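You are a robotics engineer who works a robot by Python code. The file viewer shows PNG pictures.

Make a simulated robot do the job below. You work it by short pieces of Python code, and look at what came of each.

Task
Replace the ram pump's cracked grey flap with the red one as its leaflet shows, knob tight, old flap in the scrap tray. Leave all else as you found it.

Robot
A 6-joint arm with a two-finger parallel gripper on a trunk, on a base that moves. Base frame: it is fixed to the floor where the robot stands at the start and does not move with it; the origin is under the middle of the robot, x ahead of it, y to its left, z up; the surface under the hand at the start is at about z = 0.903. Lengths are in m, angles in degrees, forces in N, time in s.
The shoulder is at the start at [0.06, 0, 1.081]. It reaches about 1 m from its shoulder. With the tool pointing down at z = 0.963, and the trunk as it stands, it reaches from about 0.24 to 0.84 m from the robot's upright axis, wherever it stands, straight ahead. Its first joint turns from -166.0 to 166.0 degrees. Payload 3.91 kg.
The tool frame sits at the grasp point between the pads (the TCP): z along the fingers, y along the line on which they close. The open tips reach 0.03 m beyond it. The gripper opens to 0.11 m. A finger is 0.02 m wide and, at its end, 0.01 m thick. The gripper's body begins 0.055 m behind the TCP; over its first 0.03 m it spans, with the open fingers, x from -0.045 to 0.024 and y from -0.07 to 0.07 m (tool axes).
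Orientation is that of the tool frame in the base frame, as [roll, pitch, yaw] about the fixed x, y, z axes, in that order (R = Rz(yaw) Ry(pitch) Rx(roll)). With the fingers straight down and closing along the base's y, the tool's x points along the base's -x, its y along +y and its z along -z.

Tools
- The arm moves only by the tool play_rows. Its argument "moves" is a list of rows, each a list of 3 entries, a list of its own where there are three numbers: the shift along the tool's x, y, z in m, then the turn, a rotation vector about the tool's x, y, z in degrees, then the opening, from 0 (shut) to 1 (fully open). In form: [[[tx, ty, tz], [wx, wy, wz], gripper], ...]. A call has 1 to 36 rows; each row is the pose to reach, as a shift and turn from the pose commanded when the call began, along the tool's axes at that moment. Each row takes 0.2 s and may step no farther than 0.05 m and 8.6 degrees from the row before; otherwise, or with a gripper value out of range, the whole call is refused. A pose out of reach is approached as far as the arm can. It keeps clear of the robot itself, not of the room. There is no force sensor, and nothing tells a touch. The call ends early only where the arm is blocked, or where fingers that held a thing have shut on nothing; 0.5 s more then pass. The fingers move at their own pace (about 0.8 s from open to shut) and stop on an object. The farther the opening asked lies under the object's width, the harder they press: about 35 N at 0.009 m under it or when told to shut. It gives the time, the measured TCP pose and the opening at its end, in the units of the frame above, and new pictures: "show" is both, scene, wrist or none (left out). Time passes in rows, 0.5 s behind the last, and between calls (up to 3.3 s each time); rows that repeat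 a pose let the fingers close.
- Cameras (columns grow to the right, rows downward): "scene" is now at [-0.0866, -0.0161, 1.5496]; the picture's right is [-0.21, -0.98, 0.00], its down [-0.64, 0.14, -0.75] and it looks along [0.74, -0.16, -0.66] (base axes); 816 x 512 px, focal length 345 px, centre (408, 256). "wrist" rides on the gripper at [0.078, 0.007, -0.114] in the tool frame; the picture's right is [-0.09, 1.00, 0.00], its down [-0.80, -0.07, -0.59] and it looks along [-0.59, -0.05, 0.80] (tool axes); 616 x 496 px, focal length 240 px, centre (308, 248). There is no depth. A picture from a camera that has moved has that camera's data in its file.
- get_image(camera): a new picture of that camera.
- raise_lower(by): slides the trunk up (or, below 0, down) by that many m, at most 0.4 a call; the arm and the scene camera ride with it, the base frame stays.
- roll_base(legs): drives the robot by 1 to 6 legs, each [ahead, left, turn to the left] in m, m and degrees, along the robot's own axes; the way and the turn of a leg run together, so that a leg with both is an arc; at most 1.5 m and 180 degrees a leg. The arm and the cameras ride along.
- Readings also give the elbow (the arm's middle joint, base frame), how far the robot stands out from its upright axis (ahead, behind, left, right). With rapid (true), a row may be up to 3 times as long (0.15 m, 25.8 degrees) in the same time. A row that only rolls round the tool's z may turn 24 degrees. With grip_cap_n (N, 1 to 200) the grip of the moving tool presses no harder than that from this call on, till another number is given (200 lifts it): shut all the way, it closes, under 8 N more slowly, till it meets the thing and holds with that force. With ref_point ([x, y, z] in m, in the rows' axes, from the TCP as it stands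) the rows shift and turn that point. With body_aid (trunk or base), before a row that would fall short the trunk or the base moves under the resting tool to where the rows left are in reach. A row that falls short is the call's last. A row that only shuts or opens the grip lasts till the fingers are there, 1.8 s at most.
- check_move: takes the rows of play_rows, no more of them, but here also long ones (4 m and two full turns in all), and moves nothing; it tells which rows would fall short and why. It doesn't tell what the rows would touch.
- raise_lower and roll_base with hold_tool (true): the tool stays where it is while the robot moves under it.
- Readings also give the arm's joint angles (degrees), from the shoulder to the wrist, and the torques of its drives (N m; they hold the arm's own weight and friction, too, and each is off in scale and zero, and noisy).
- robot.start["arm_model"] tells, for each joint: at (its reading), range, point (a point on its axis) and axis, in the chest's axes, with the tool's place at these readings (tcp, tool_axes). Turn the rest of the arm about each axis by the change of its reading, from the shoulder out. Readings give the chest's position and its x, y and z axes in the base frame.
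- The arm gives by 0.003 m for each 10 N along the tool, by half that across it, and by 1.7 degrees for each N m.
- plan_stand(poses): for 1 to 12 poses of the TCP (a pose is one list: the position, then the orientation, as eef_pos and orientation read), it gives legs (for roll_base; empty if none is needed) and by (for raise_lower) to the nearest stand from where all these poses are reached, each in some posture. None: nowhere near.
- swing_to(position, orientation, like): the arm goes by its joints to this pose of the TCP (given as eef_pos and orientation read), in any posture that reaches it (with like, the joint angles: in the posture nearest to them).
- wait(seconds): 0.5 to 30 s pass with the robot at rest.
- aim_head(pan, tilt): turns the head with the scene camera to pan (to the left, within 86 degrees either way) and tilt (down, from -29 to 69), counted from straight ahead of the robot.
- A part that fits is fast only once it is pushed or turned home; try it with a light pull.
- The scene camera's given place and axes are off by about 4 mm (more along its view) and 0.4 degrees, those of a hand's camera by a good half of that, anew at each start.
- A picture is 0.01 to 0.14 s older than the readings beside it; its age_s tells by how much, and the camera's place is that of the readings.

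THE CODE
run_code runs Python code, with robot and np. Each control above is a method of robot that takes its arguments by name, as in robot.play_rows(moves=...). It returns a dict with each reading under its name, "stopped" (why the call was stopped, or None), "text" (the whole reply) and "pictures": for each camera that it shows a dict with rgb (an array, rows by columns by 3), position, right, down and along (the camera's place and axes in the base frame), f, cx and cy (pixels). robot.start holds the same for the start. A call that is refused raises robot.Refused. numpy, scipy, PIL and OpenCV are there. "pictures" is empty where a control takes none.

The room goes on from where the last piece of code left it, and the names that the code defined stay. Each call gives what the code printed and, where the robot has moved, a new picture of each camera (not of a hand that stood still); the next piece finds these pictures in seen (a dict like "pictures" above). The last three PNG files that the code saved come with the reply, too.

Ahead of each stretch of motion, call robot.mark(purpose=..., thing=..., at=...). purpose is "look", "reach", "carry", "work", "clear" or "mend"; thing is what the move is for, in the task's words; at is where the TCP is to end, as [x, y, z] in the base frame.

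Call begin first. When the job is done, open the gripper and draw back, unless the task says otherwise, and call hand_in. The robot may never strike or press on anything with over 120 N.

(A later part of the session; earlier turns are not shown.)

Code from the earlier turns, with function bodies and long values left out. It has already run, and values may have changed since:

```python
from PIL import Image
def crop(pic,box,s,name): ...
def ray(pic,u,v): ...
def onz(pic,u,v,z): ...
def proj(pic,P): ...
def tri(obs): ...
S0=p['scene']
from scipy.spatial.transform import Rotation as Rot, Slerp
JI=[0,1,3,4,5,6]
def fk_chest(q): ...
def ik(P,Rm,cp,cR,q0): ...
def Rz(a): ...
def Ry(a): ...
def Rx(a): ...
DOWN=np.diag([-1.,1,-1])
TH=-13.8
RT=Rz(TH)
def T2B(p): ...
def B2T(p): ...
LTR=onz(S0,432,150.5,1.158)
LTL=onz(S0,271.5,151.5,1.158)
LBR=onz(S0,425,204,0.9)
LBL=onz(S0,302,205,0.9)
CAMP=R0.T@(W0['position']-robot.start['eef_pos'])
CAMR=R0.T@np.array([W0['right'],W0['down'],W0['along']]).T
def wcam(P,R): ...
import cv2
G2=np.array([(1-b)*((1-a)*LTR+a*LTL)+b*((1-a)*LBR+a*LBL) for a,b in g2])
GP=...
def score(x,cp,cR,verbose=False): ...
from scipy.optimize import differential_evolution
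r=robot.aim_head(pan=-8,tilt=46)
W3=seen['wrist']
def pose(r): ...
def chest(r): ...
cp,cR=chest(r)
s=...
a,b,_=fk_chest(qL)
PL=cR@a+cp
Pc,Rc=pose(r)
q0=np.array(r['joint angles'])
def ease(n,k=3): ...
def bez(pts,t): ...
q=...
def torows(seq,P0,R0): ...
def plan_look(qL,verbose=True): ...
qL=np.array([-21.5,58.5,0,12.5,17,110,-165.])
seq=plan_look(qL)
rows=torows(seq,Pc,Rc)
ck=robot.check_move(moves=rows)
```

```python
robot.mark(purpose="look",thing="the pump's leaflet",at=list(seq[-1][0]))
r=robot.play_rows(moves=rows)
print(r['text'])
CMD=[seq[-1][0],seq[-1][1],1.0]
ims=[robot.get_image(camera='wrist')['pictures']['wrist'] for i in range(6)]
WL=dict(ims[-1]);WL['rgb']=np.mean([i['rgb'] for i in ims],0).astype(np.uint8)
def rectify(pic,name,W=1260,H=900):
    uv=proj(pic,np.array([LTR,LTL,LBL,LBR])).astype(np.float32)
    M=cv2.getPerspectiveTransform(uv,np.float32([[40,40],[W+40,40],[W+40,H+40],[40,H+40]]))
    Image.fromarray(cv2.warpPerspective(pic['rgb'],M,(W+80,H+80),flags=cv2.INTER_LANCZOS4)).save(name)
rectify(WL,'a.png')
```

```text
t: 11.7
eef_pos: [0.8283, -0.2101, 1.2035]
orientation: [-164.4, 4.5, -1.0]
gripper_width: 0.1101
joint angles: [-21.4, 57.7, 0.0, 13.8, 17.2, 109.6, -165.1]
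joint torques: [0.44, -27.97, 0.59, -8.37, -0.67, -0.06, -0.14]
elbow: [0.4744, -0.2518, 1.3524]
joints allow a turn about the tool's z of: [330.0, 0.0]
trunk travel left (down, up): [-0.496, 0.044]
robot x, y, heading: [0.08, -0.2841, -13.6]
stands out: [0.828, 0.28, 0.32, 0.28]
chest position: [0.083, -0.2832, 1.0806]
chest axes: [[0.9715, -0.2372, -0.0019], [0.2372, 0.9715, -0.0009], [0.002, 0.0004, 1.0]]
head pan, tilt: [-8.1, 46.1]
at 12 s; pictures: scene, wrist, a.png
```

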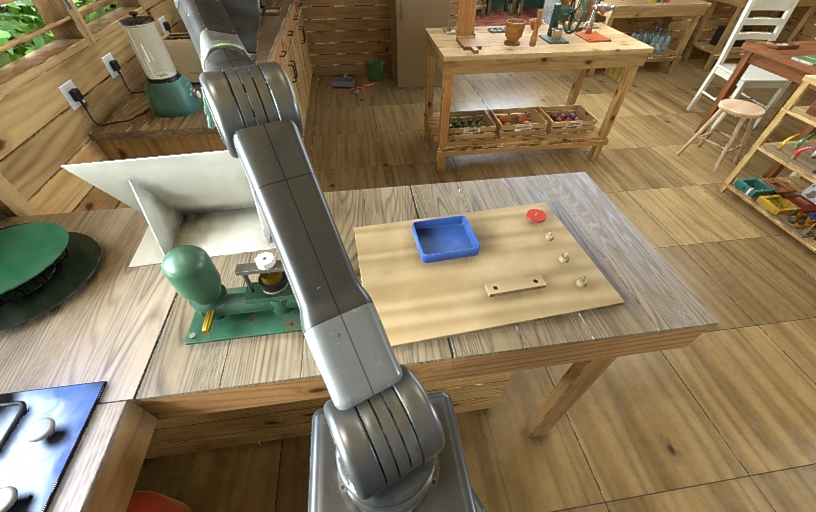

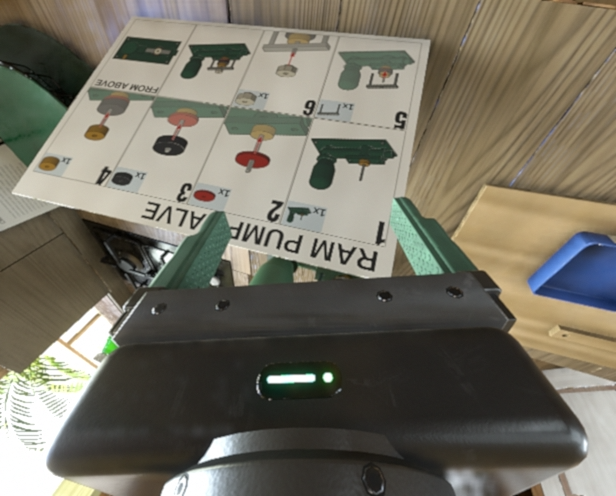

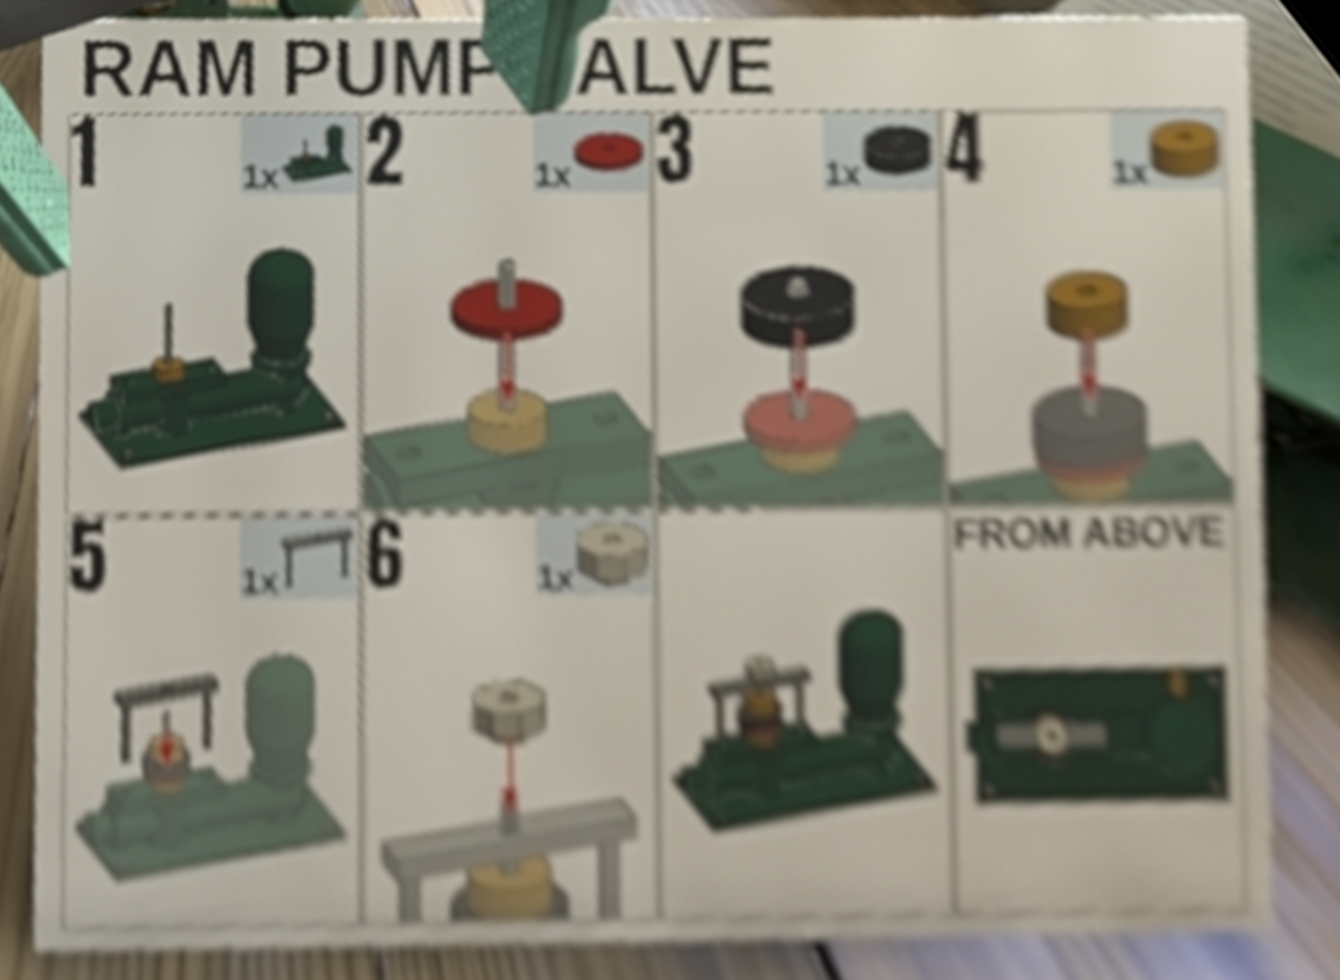

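```python
def avg(cam,n=6):
    ims=[robot.get_image(camera=cam)['pictures'][cam] for i in range(n)]
    o=dict(ims[-1]);o['rgb']=np.mean([i['rgb'] for i in ims],0).round().astype(np.uint8);return o
S4=avg('scene')
rectify(WL,'l.png',2100,1500)
Image.open('l.png').crop((50,800,1100,1550)).save('a.png')
crop(S4,(400,190,640,320),6,'b.png')
crop(S4,(150,230,320,350),8,'c.png')
```

```text
at 12 s; pictures: a.png, b.png, c.png
```

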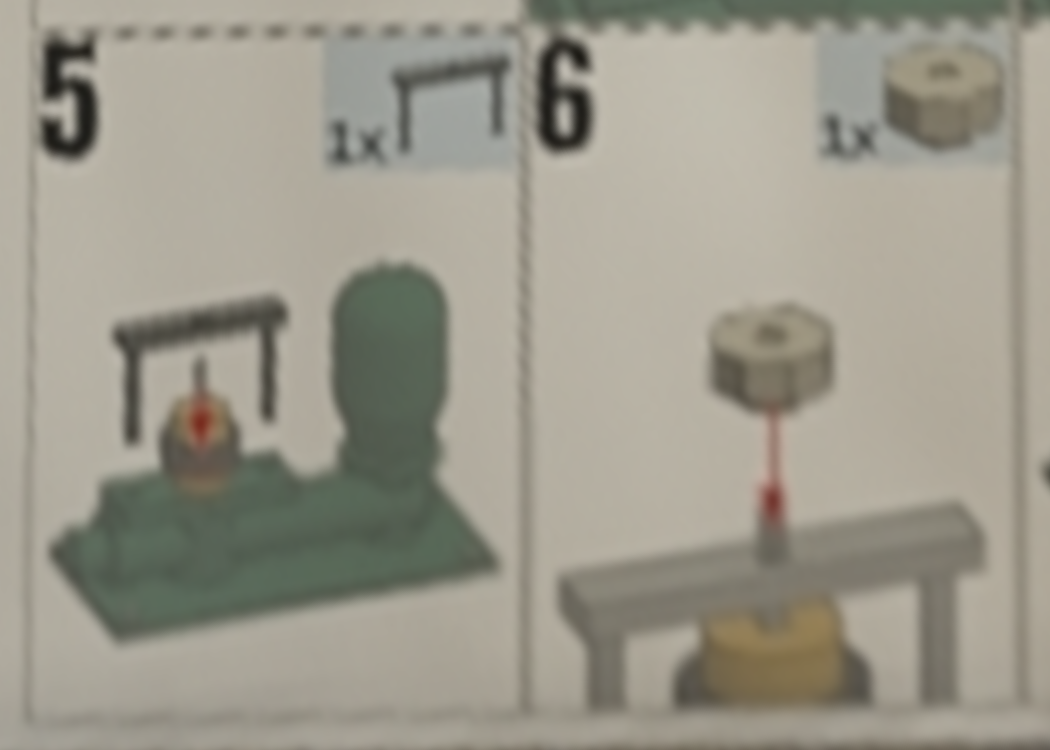

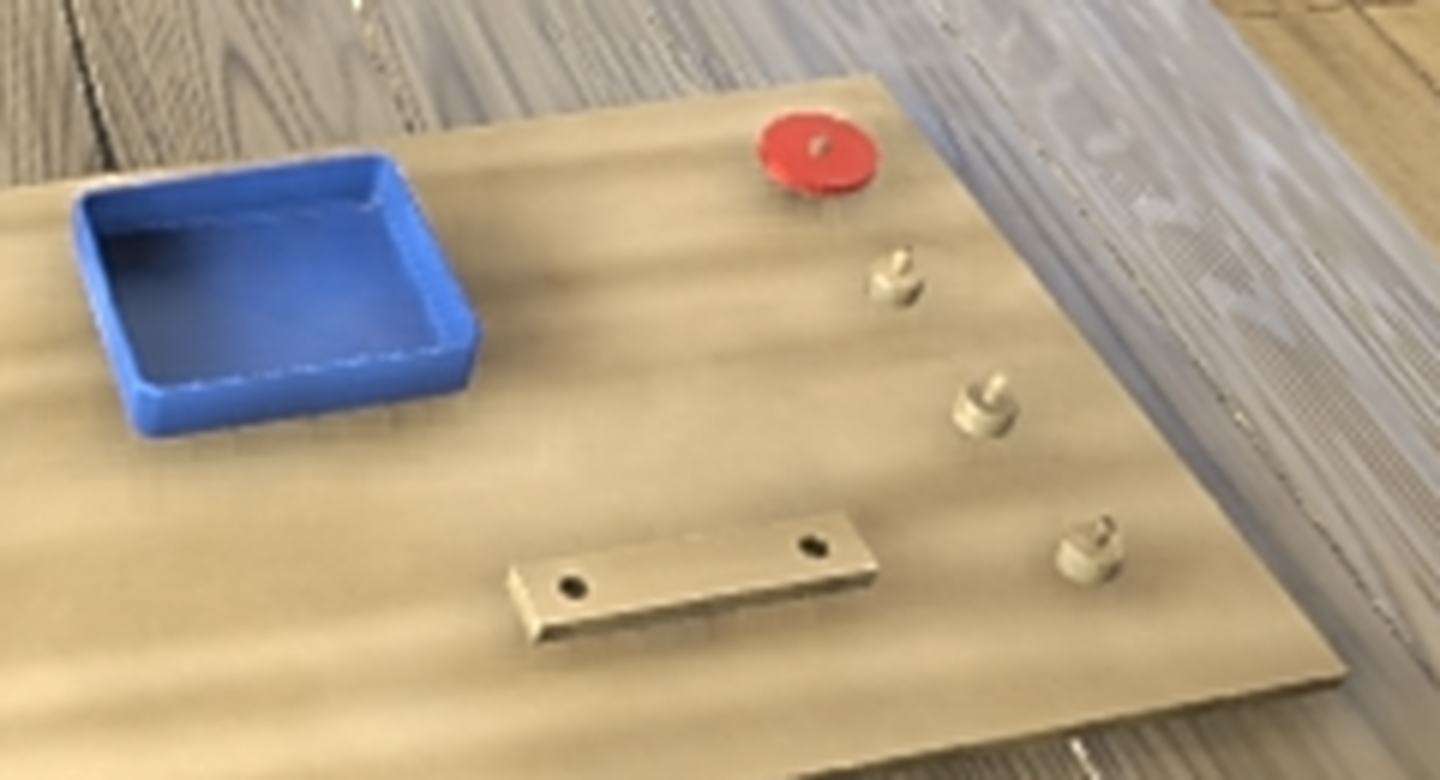

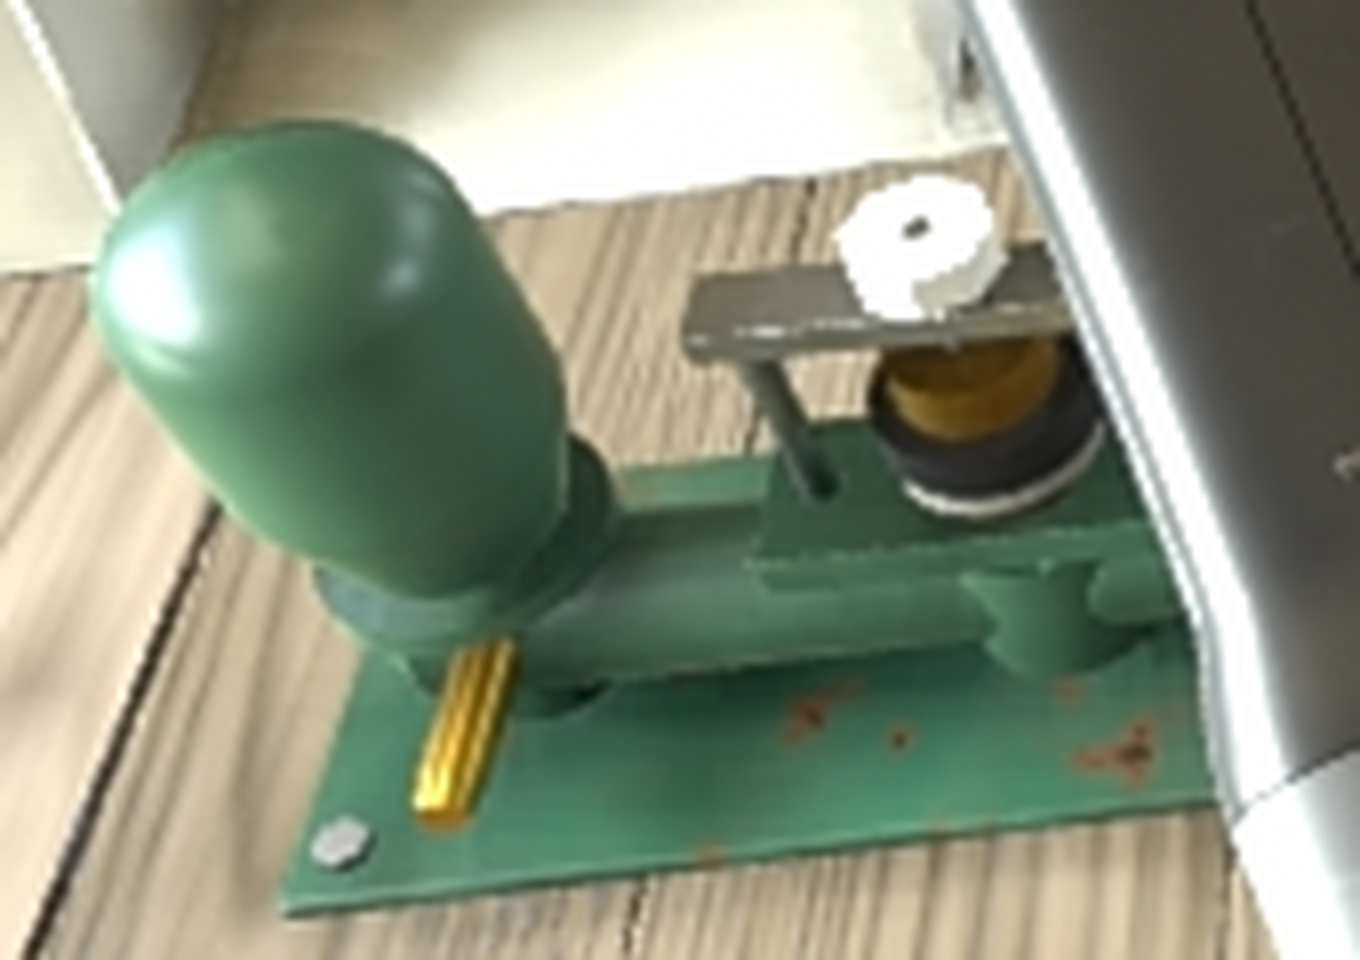

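```python
def c0(x,y): return (S0,260+x/5,130+y/5)
def b0(x,y): return (S0,460+x/4,200+y/4)
def c4(x,y): return (S4,150+x/8,230+y/8)
def b4(x,y): return (S4,400+x/6,190+y/6)
def show(n,obs):
    P,e=tri(obs);print(n,B2T(P),np.round(e,1).tolist());return P
K=show('knob hole',[c0(817,536),c4(917,228)])
show('bar FL top',[c0(692,588),c4(683,333)])
show('bar BL top',[c0(695,552),c4(695,277)])
show('leg L hole',[c0(713,680),c4(822,485)])
show('deck FL',[c0(682,712),c4(750,563)])
show('bolt FL',[c0(448,831),c4(340,842)])
show('plate FL',[c0(420,860),c4(283,905)])
show('red pin',[b0(757,133),b4(822,142)])
show('peg3',[b0(822,203),b4(905,252)])
show('peg2',[b0(893,283),b4(998,378)])
show('peg1',[b0(978,372),b4(1105,522)])
show('holeL',[b0(620,367),b4(572,587)])
show('holeR',[b0(777,363),b4(813,546)])
show('tray FL',[b0(335,226),b4(143,388)])
show('tray FR',[b0(549,217),b4(478,335)])
show('tray BL',[b0(283,115),b4(78,195)])
show('tray BR',[b0(473,111),b4(385,152)])
for z in (1.035,1.04):
  print([B2T(onz(*c0(x,y),z)) for x,y in [(692,588),(695,552),(943,556),(945,592)]])
print([B2T(onz(*c0(x,y),1.05)) for x,y in [(778,540),(860,540)]],[B2T(onz(*c0(x,y),1.01)) for x,y in [(775,620),(855,620)]],[B2T(onz(*c0(x,y),.99)) for x,y in [(759,650),(872,650)]])
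```

```text
knob hole [ 0.557  -0.0538  1.0526] [[0.0, -0.0], [0.0, 0.0]]
bar FL top [0.5465 0.0054 1.0314] [[-0.3, -1.1], [0.6, 1.2]]
bar BL top [0.5611 0.0039 1.0387] [[-0.0, -0.1], [0.1, 0.1]]
leg L hole [ 0.5538 -0.0042  0.9632] [[-0.1, -0.3], [0.2, 0.3]]
deck FL [0.5302 0.0101 0.9631] [[-0.1, -0.2], [0.1, 0.2]]
bolt FL [0.4979 0.1263 0.9074] [[0.0, 0.0], [0.0, -0.1]]
plate FL [0.4841 0.1389 0.9016] [[-0.1, -0.1], [0.1, 0.1]]
red pin [ 0.7619 -0.7338  0.9238] [[0.1, 0.1], [-0.1, -0.1]]
peg3 [ 0.6843 -0.7414  0.9219] [[-0.0, -0.1], [0.0, 0.1]]
peg2 [ 0.6094 -0.7516  0.9158] [[-0.1, -0.1], [0.1, 0.1]]
peg1 [ 0.5254 -0.7545  0.9193] [[-0.0, -0.1], [0.0, 0.1]]
holeL [ 0.526  -0.5371  0.9157] [[0.0, 0.0], [-0.0, -0.0]]
holeR [ 0.5332 -0.6379  0.9149] [[0.0, 0.0], [-0.0, -0.0]]
tray FL [ 0.6459 -0.3897  0.9242] [[-0.0, -0.1], [0.0, 0.1]]
tray FR [ 0.6462 -0.5315  0.9358] [[0.0, -0.0], [-0.0, 0.0]]
tray BL [ 0.7615 -0.3795  0.9329] [[0.0, 0.0], [-0.0, -0.0]]
tray BR [ 0.7741 -0.5252  0.9309] [[0.0, -0.0], [-0.0, 0.0]]
[array([0.5383, 0.0041, 1.035 ]), array([0.5653, 0.0041, 1.035 ]), array([ 0.566 , -0.1145,  1.035 ]), array([ 0.5391, -0.1139,  1.035 ])]
[array([0.5323, 0.0038, 1.04  ]), array([0.559 , 0.0037, 1.04  ]), array([ 0.5597, -0.1138,  1.04  ]), array([ 0.5331, -0.1131,  1.04  ])]
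[array([ 0.5567, -0.0356,  1.05  ]), array([ 0.5579, -0.074 ,  1.05  ])] [array([ 0.5456, -0.0349,  1.01  ]), array([ 0.5468, -0.0732,  1.01  ])] [array([ 0.5462, -0.0274,  0.99  ]), array([ 0.5479, -0.0824,  0.99  ])]
at 12 s; pictures: none, as the robot has not moved
```

```python
def RY(yaw): return Rz(TH+yaw)@DOWN
LOG=[]
def play(seq,**kw):
    global r
    rows=torows(seq,CMD[0],CMD[1])
    r=robot.play_rows(moves=rows,**kw)
    CMD[:]=[seq[-1][0].copy(),seq[-1][1].copy(),seq[-1][2]]
    P,R=pose(r);LOG.append(r)
    print('t',r['t'],'stopped',r['stopped'],'pos',B2T(P),'err mm',(B2T(P-CMD[0])*1000).round(1),'rot err',B2T(np.degrees(Rot.from_matrix(R@CMD[1].T).as_rotvec())).round(2),'w',r['gripper_width'],'\n   q',r['joint angles'],'tau',r['joint torques'])
    return r
cp,cR=chest(r);qa=np.array(r['joint angles'])
P1=T2B([0.60,-0.055,1.20]);R1=RY(90)
qb,e=ik(P1,R1,cp,cR,[-25,20,0,80,0,80,-60]);print(qb,e)
a,b,_=fk_chest(qa);dP=CMD[0]-(cR@a+cp);dR=Rot.from_matrix(CMD[1]@(cR@b).T).as_rotvec();print(dP,dR)
seq=[]
for t in ease(17):
    qq=qa+(qb-qa)*t;s=1-t
    qq[1]=qb[1]+(qa[1]-qb[1])*(0.76*s+0.24*s**6)
    a,b,_=fk_chest(qq);P=cR@a+cp+dP*s;R=Rot.from_rotvec(dR*s).as_matrix()@cR@b
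    seq.append((P,Rot.from_matrix(R).as_matrix(),1.))
seq[-1]=(P1,R1,1.)
cl=min(np.linalg.norm((P+GP@R.T)[:,None]-G2[None],axis=-1).min() for P,R,g in seq);print(cl)
CMD[1]=Rot.from_matrix(CMD[1]).as_matrix()
ck=robot.check_move(moves=torows(seq,CMD[0],CMD[1]))['text'];print(ck)
if cl>0.035 and ck.startswith('every'):
    robot.mark(purpose="reach",thing="knob",at=list(T2B([0.556,-0.054,1.069])))
    play(seq)
    WA=avg('wrist');crop(WA,(208,120,408,290),6,'a.png')
```

```text
[-35.6546  18.0524   0.      79.8952  -0.0723  81.9724 -54.259 ] 2.6237867430889595e-12
[ 0.0021  0.0018 -0.0003] [-0.0044 -0.0038  0.0009]
0.048988774745860476
every row is in reach
t 16.1 stopped None pos [ 0.5979 -0.0567  1.2004] err mm [-2.1 -1.7  0.4] rot err [ 0.1 -0.  -0.1] w 0.1101 
   q [-35.2, 17.8, 0.0, 80.0, 0.2, 82.1, -54.6] tau [0.41, -13.08, 0.58, -8.3, -0.96, -0.05, -0.11]
at 16 s; pictures: scene, wrist, a.png
```

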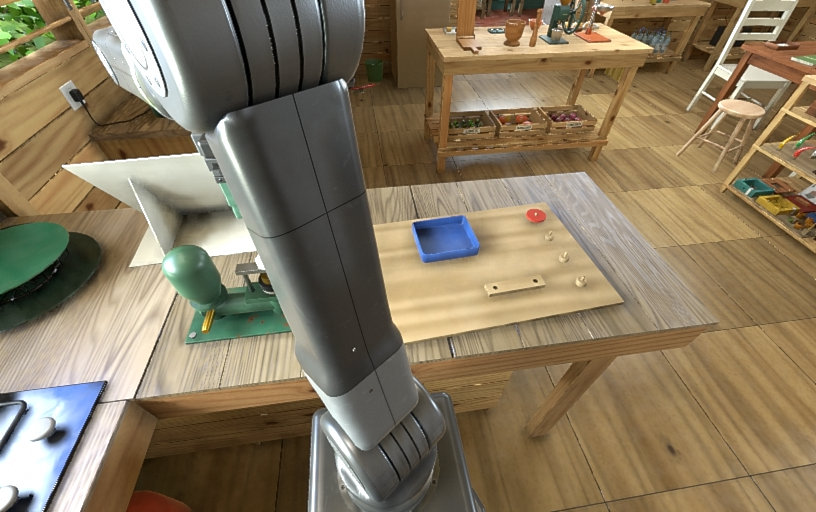

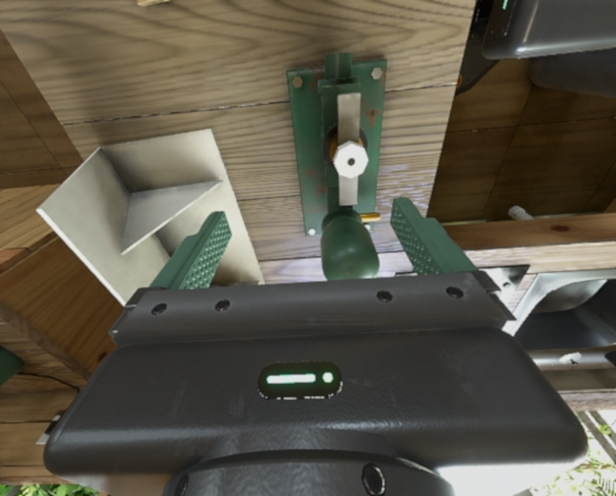

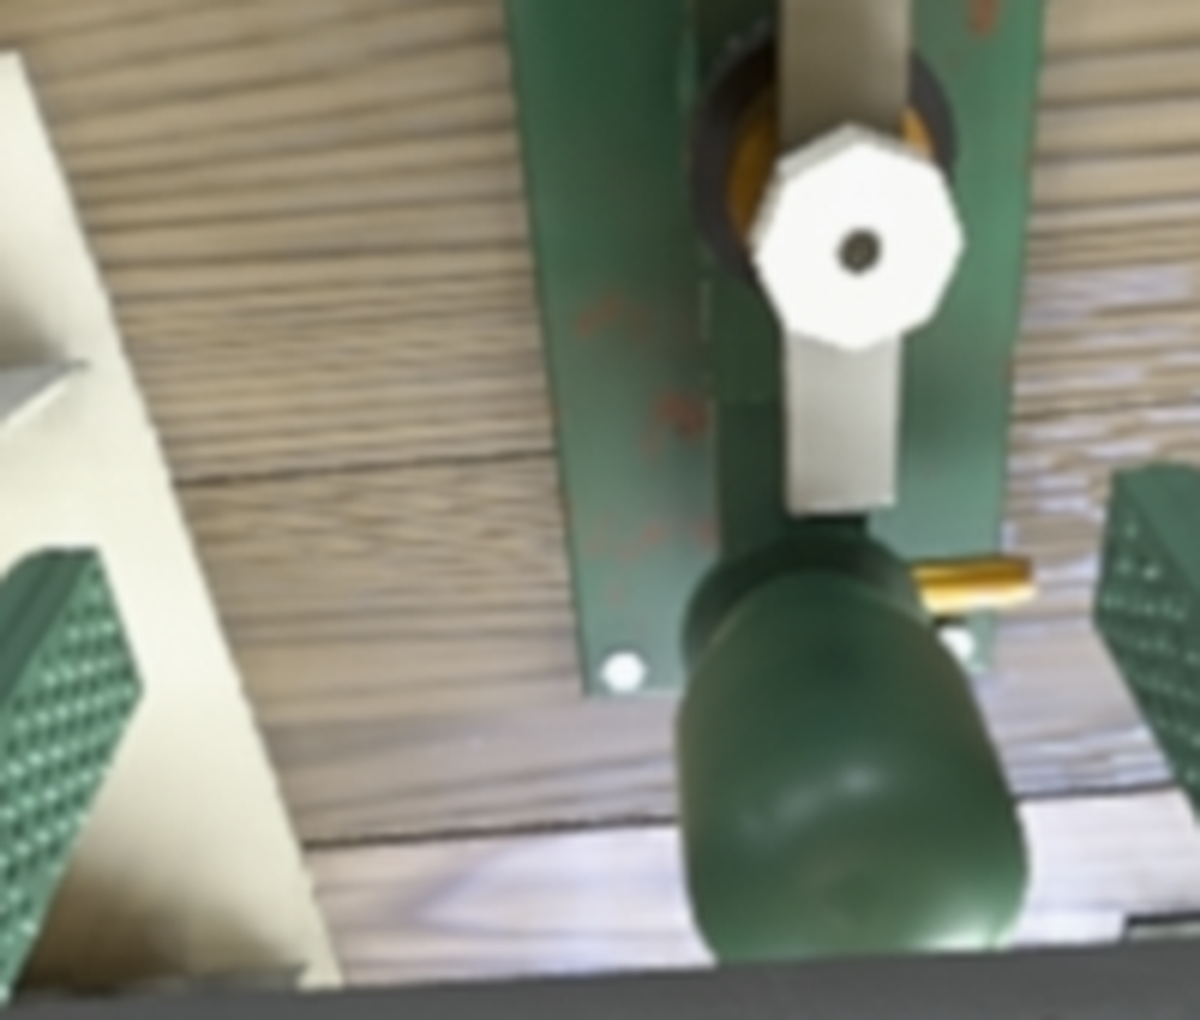

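```python
def yaw_of(R):
    x=B2T(-R[:,0]);return np.degrees(np.arctan2(x[1],x[0]))
YAW=[90.]
def sync():
    P,R=pose(r);CMD[0]=P
def path(pts,yaw=None,g=None,v=0.04,w=8.2,k=2,n=None,gspan=(0,1)):
    """bezier from the commanded pose through control pts (table frame)"""
    P0=B2T(CMD[0]);y0=YAW[0];g0=CMD[2]
    y1=y0 if yaw is None else yaw;g1=g0 if g is None else g
    cps=[P0]+[np.array(x,float) for x in pts]
    ts=np.linspace(0,1,200);C=np.array([bez(cps,t) for t in ts]);L=np.r_[0,np.cumsum(np.linalg.norm(np.diff(C,axis=0),axis=1))]
    if n is None:
        n=1
        while max(np.diff(np.r_[0,ease(n,k)]))*max(L[-1]/v,abs(y1-y0)/w)>1: n+=1
    out=[]
    for s in ease(n,k):
        t=np.interp(s*L[-1],L,ts) if L[-1]>1e-9 else 1
        out.append((T2B(bez(cps,t)),RY(y0+(y1-y0)*s),g0+(g1-g0)*float(np.clip((s-gspan[0])/(gspan[1]-gspan[0]),0,1))))
    YAW[0]=y1
    return out
def wpic(n=5):
    o=avg('wrist',n);o['P'],o['R']=pose(r);o['w']=r['gripper_width'];return o
WA['P'],WA['R']=pose(r)
def topview(pic,c,z,half,name=None,N=900):
    # orthographic view on plane z, up=+u, left=+v
    s=np.linspace(half,-half,N);U,V=np.meshgrid(c[0]+s,c[1]+s,indexing='ij')
    Pn=np.stack([U,V,np.full_like(U,z)],-1)@RT.T
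    uv=proj(pic,Pn).astype(np.float32)-0.5
    im=cv2.remap(pic['rgb'],uv[...,0],uv[...,1],cv2.INTER_CUBIC)
    if name: Image.fromarray(im).save(name)
    return im
show('knob',[c0(817,536),c4(917,228),(WA,208+859/6,120+251/6)])
sync()
play(path([[0.556,-0.054,1.135]],yaw=-10,g=0.8))
WB=wpic();crop(WB,(208,90,408,260),6,'a.png')
```

```text
knob [ 0.5511 -0.0544  1.0578] [[0.3, -0.2], [-0.9, 0.3], [-0.5, -0.9]]
t 19.3 stopped None pos [ 0.5583 -0.0518  1.1361] err mm [2.3 2.2 1.1] rot err [-0.2   0.03 -0.  ] w 0.088 
   q [-39.2, 16.9, 0.0, 92.3, -0.1, 70.9, 49.4] tau [0.31, -12.43, 0.72, -7.2, -0.96, -0.01, -0.17]
at 19 s; pictures: scene, wrist, a.png
```

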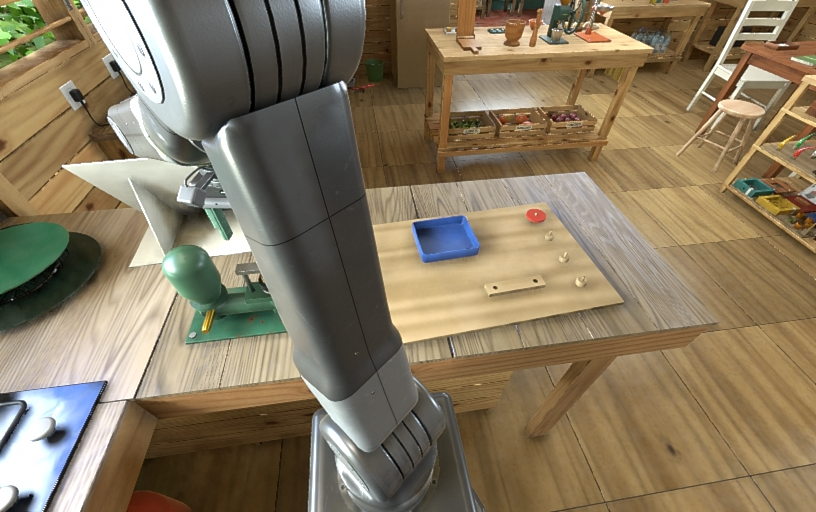

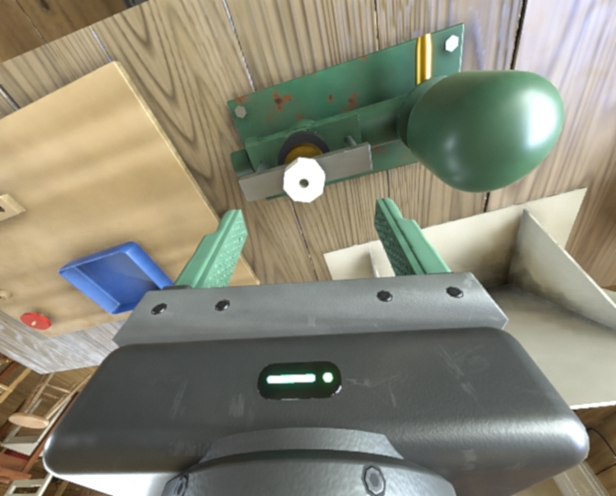

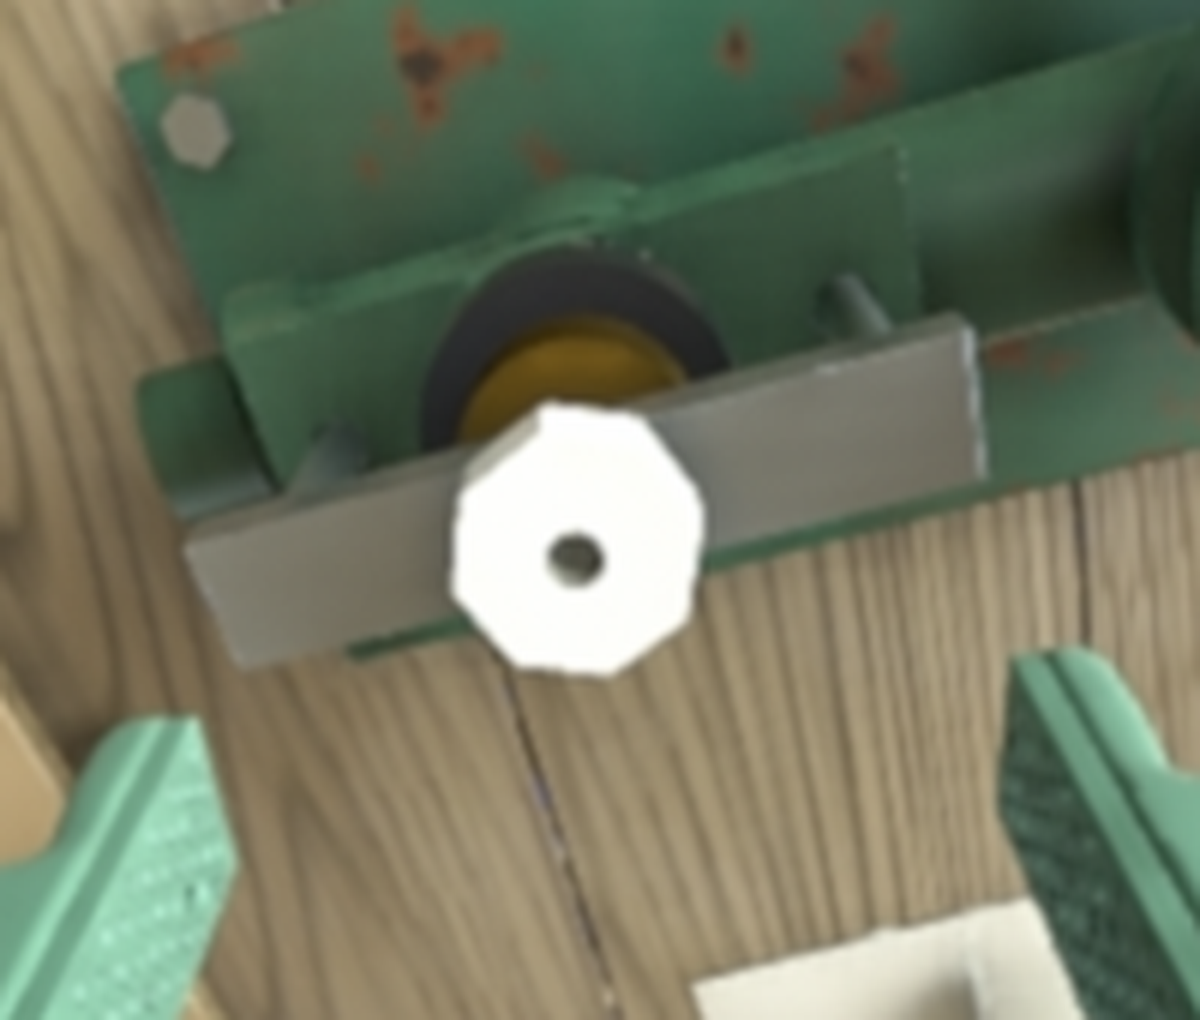

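```python
CMD[0]=CMD[0]+T2B([0.0021,0.0017,-0.0004])
gi=robot.get_image(camera='wrist');print({k:v for k,v in gi.items() if k!='pictures'})
def toolpose(pic):
    M=np.array([pic['right'],pic['down'],pic['along']]).T
    R=Rot.from_matrix(M@CAMR.T).as_matrix();return pic['position']-R@CAMP,R
for w in (WA,WB,gi['pictures']['wrist']): print(B2T(toolpose(w)[0]),yaw_of(toolpose(w)[1]))
print(B2T(CMD[0]))
def a_(x,y): return (WA,208+x/6,120+y/6)
def b_(x,y): return (WB,208+x/6,90+y/6)
K=show('knob',[a_(859,251),b_(576,560)])
show('knob all',[a_(859,251),b_(576,560),c0(817,536),c4(917,228)])
show('bar FL',[a_(893,505),b_(970,328)])
show('bar BL',[a_(790,515),b_(983,475)])
show('bar FR',[(WA,360.5,93),b_(187,548)])
show('bar BR',[(WA,338,94.5),b_(243,670)])
show('bolt FR',[(WA,376.5,73.5),b_(195,131)])
show('bolt FL',[a_(953,644),(WB,452,43)])
print('dome',B2T(tri([(WB,505,130),(W3,283.5,250),(S4,185,268)])[0]))
Image.fromarray(np.hstack([topview(w,B2T(K),K[2],0.035,N=700) for w in (WA,WB)])).save('a.png')
```

```text
{'stopped': None, 'text': 'taken', 'taken': ''}
[ 0.5972 -0.0573  1.2014] 89.93783474858779
[ 0.5566 -0.0538  1.1363] -10.003143841357593
[ 0.5566 -0.0538  1.1363] -10.003143841357593
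[ 0.5581 -0.0523  1.1346]
knob [ 0.5513 -0.0549  1.0628] [[-0.1, 0.1], [-0.1, -0.0]]
knob all [ 0.5517 -0.0546  1.058 ] [[-1.0, -1.0], [0.4, -2.0], [0.5, -0.4], [-0.8, 0.1]]
bar FL [0.5406 0.0029 1.0451] [[0.0, -0.1], [0.1, 0.1]]
bar BL [0.5615 0.003  1.0447] [[0.3, -0.5], [0.7, 0.3]]
bar FR [ 0.5413 -0.1126  1.0442] [[-0.5, 0.6], [-0.7, -0.3]]
bar BR [ 0.5624 -0.1131  1.0424] [[-0.4, 0.5], [-0.6, -0.3]]
bolt FR [ 0.4985 -0.1225  0.9196] [[-0.3, 0.3], [-0.3, -0.2]]
bolt FL [0.4977 0.1176 0.9216] [[-0.1, 0.1], [-0.3, -0.1]]
dome [0.5476 0.0894 1.0619]
at 19 s; pictures: a.png
```

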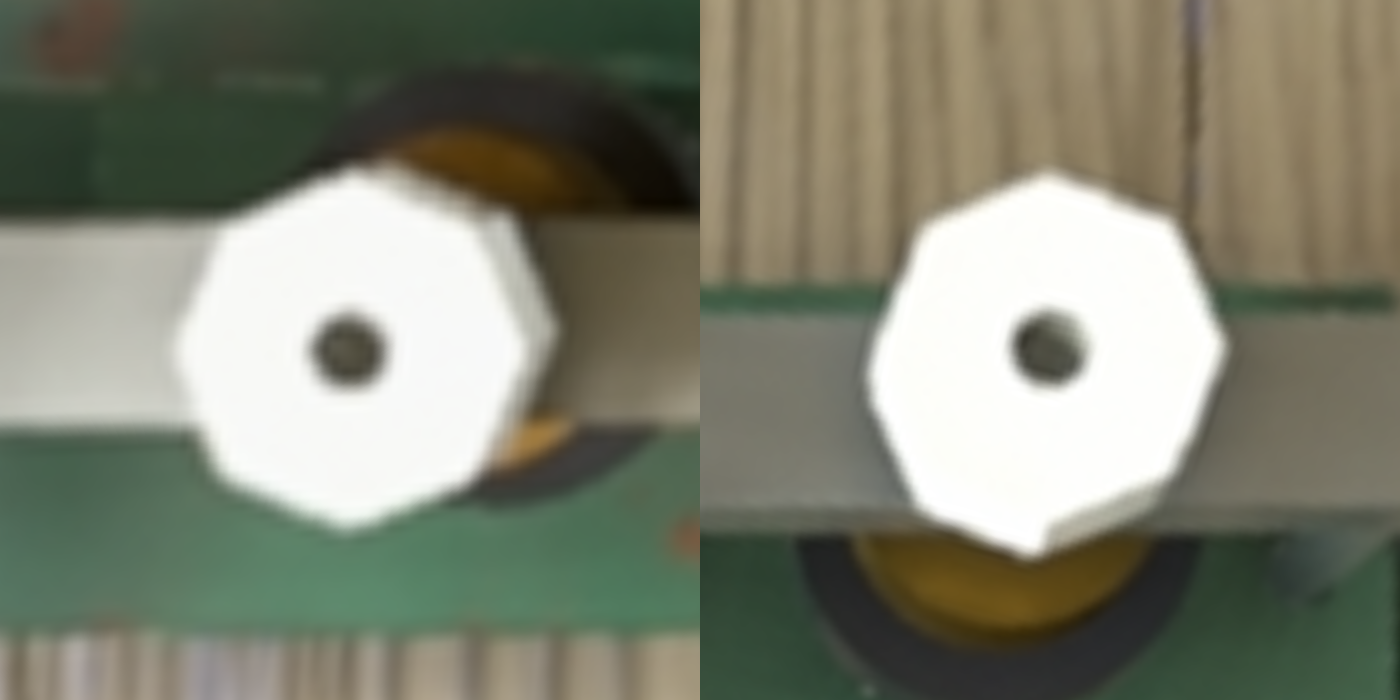

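```python
play(path([[0.552,-0.0545,1.108]],yaw=-111.5,g=0.55),show='wrist')
w=r['pictures']['wrist'];P,R=pose(r)
print(R.T@(w['position']-P),B2T(r['chest position']))
for i in range(8):
    w=robot.get_image(camera='wrist')['pictures']['wrist'];print(B2T(toolpose(w)[0]),yaw_of(toolpose(w)[1]),w['age_s'])
WC=wpic();crop(WC,(208,120,408,290),6,'a.png')
```

```text
t 22.4 stopped None pos [ 0.5525 -0.0546  1.1107] err mm [ 0.5 -0.1  2.7] rot err [-0.09  0.04 -0.  ] w 0.0606 
   q [-39.5, 17.9, 0.0, 95.7, -0.1, 66.5, 151.1] tau [0.72, -13.32, 0.64, -6.72, -1.03, 0.16, -0.13]
[ 0.0773  0.0056 -0.1124] [ 0.1452 -0.2557  1.0804]
[ 0.5501 -0.0543  1.1096] -111.52753479910389 0.077
[ 0.5501 -0.0543  1.1096] -111.52753479910389 0.077
[ 0.5501 -0.0543  1.1096] -111.52753479910389 0.077
[ 0.5501 -0.0543  1.1096] -111.52753479910389 0.077
[ 0.5501 -0.0543  1.1096] -111.52753479910389 0.077
[ 0.5501 -0.0543  1.1096] -111.52753479910389 0.077
[ 0.5501 -0.0543  1.1096] -111.52753479910389 0.077
[ 0.5501 -0.0543  1.1096] -111.52753479910389 0.077
at 22 s; pictures: scene, wrist, a.png
```

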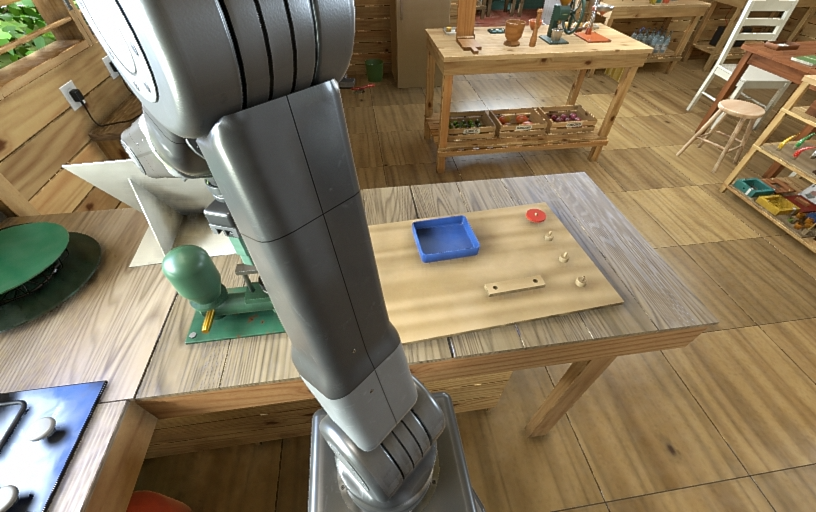

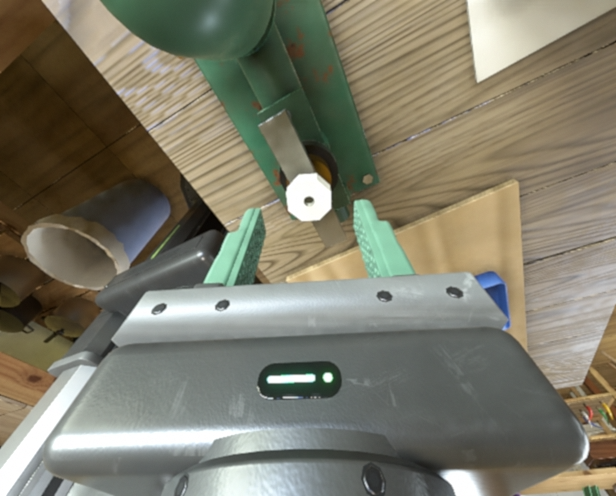

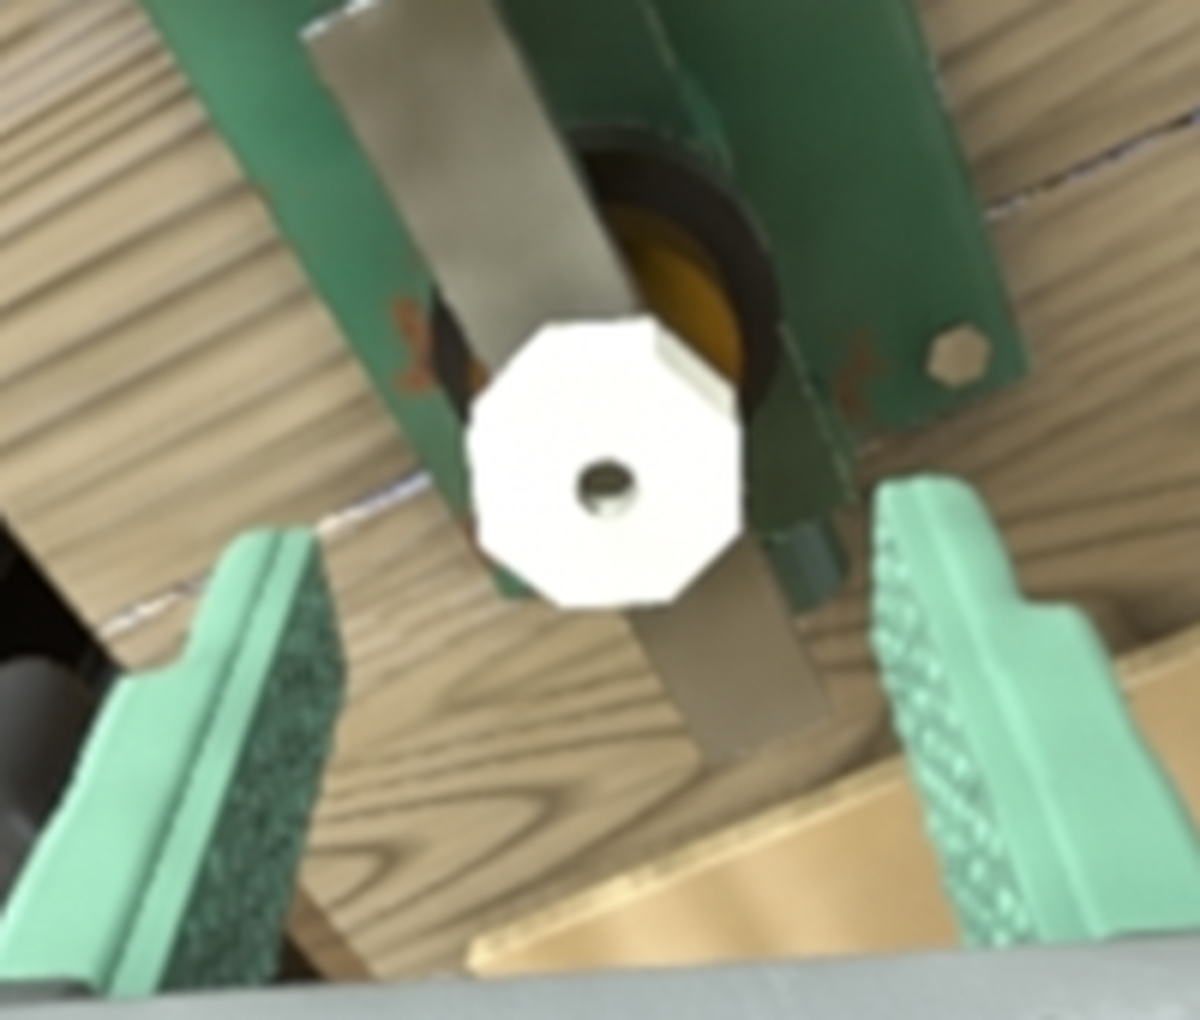

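```python
CAMP=np.array([0.078,0.007,-0.114])
def cc_(x,y): return (WC,208+x/6,120+y/6)
crop(WA,(270,40,410,130),9,'a.png');crop(WB,(400,10,500,80),9,'b.png');crop(WC,(230,60,360,160),9,'c.png')
```

```text
at 22 s; pictures: a.png, b.png, c.png
```

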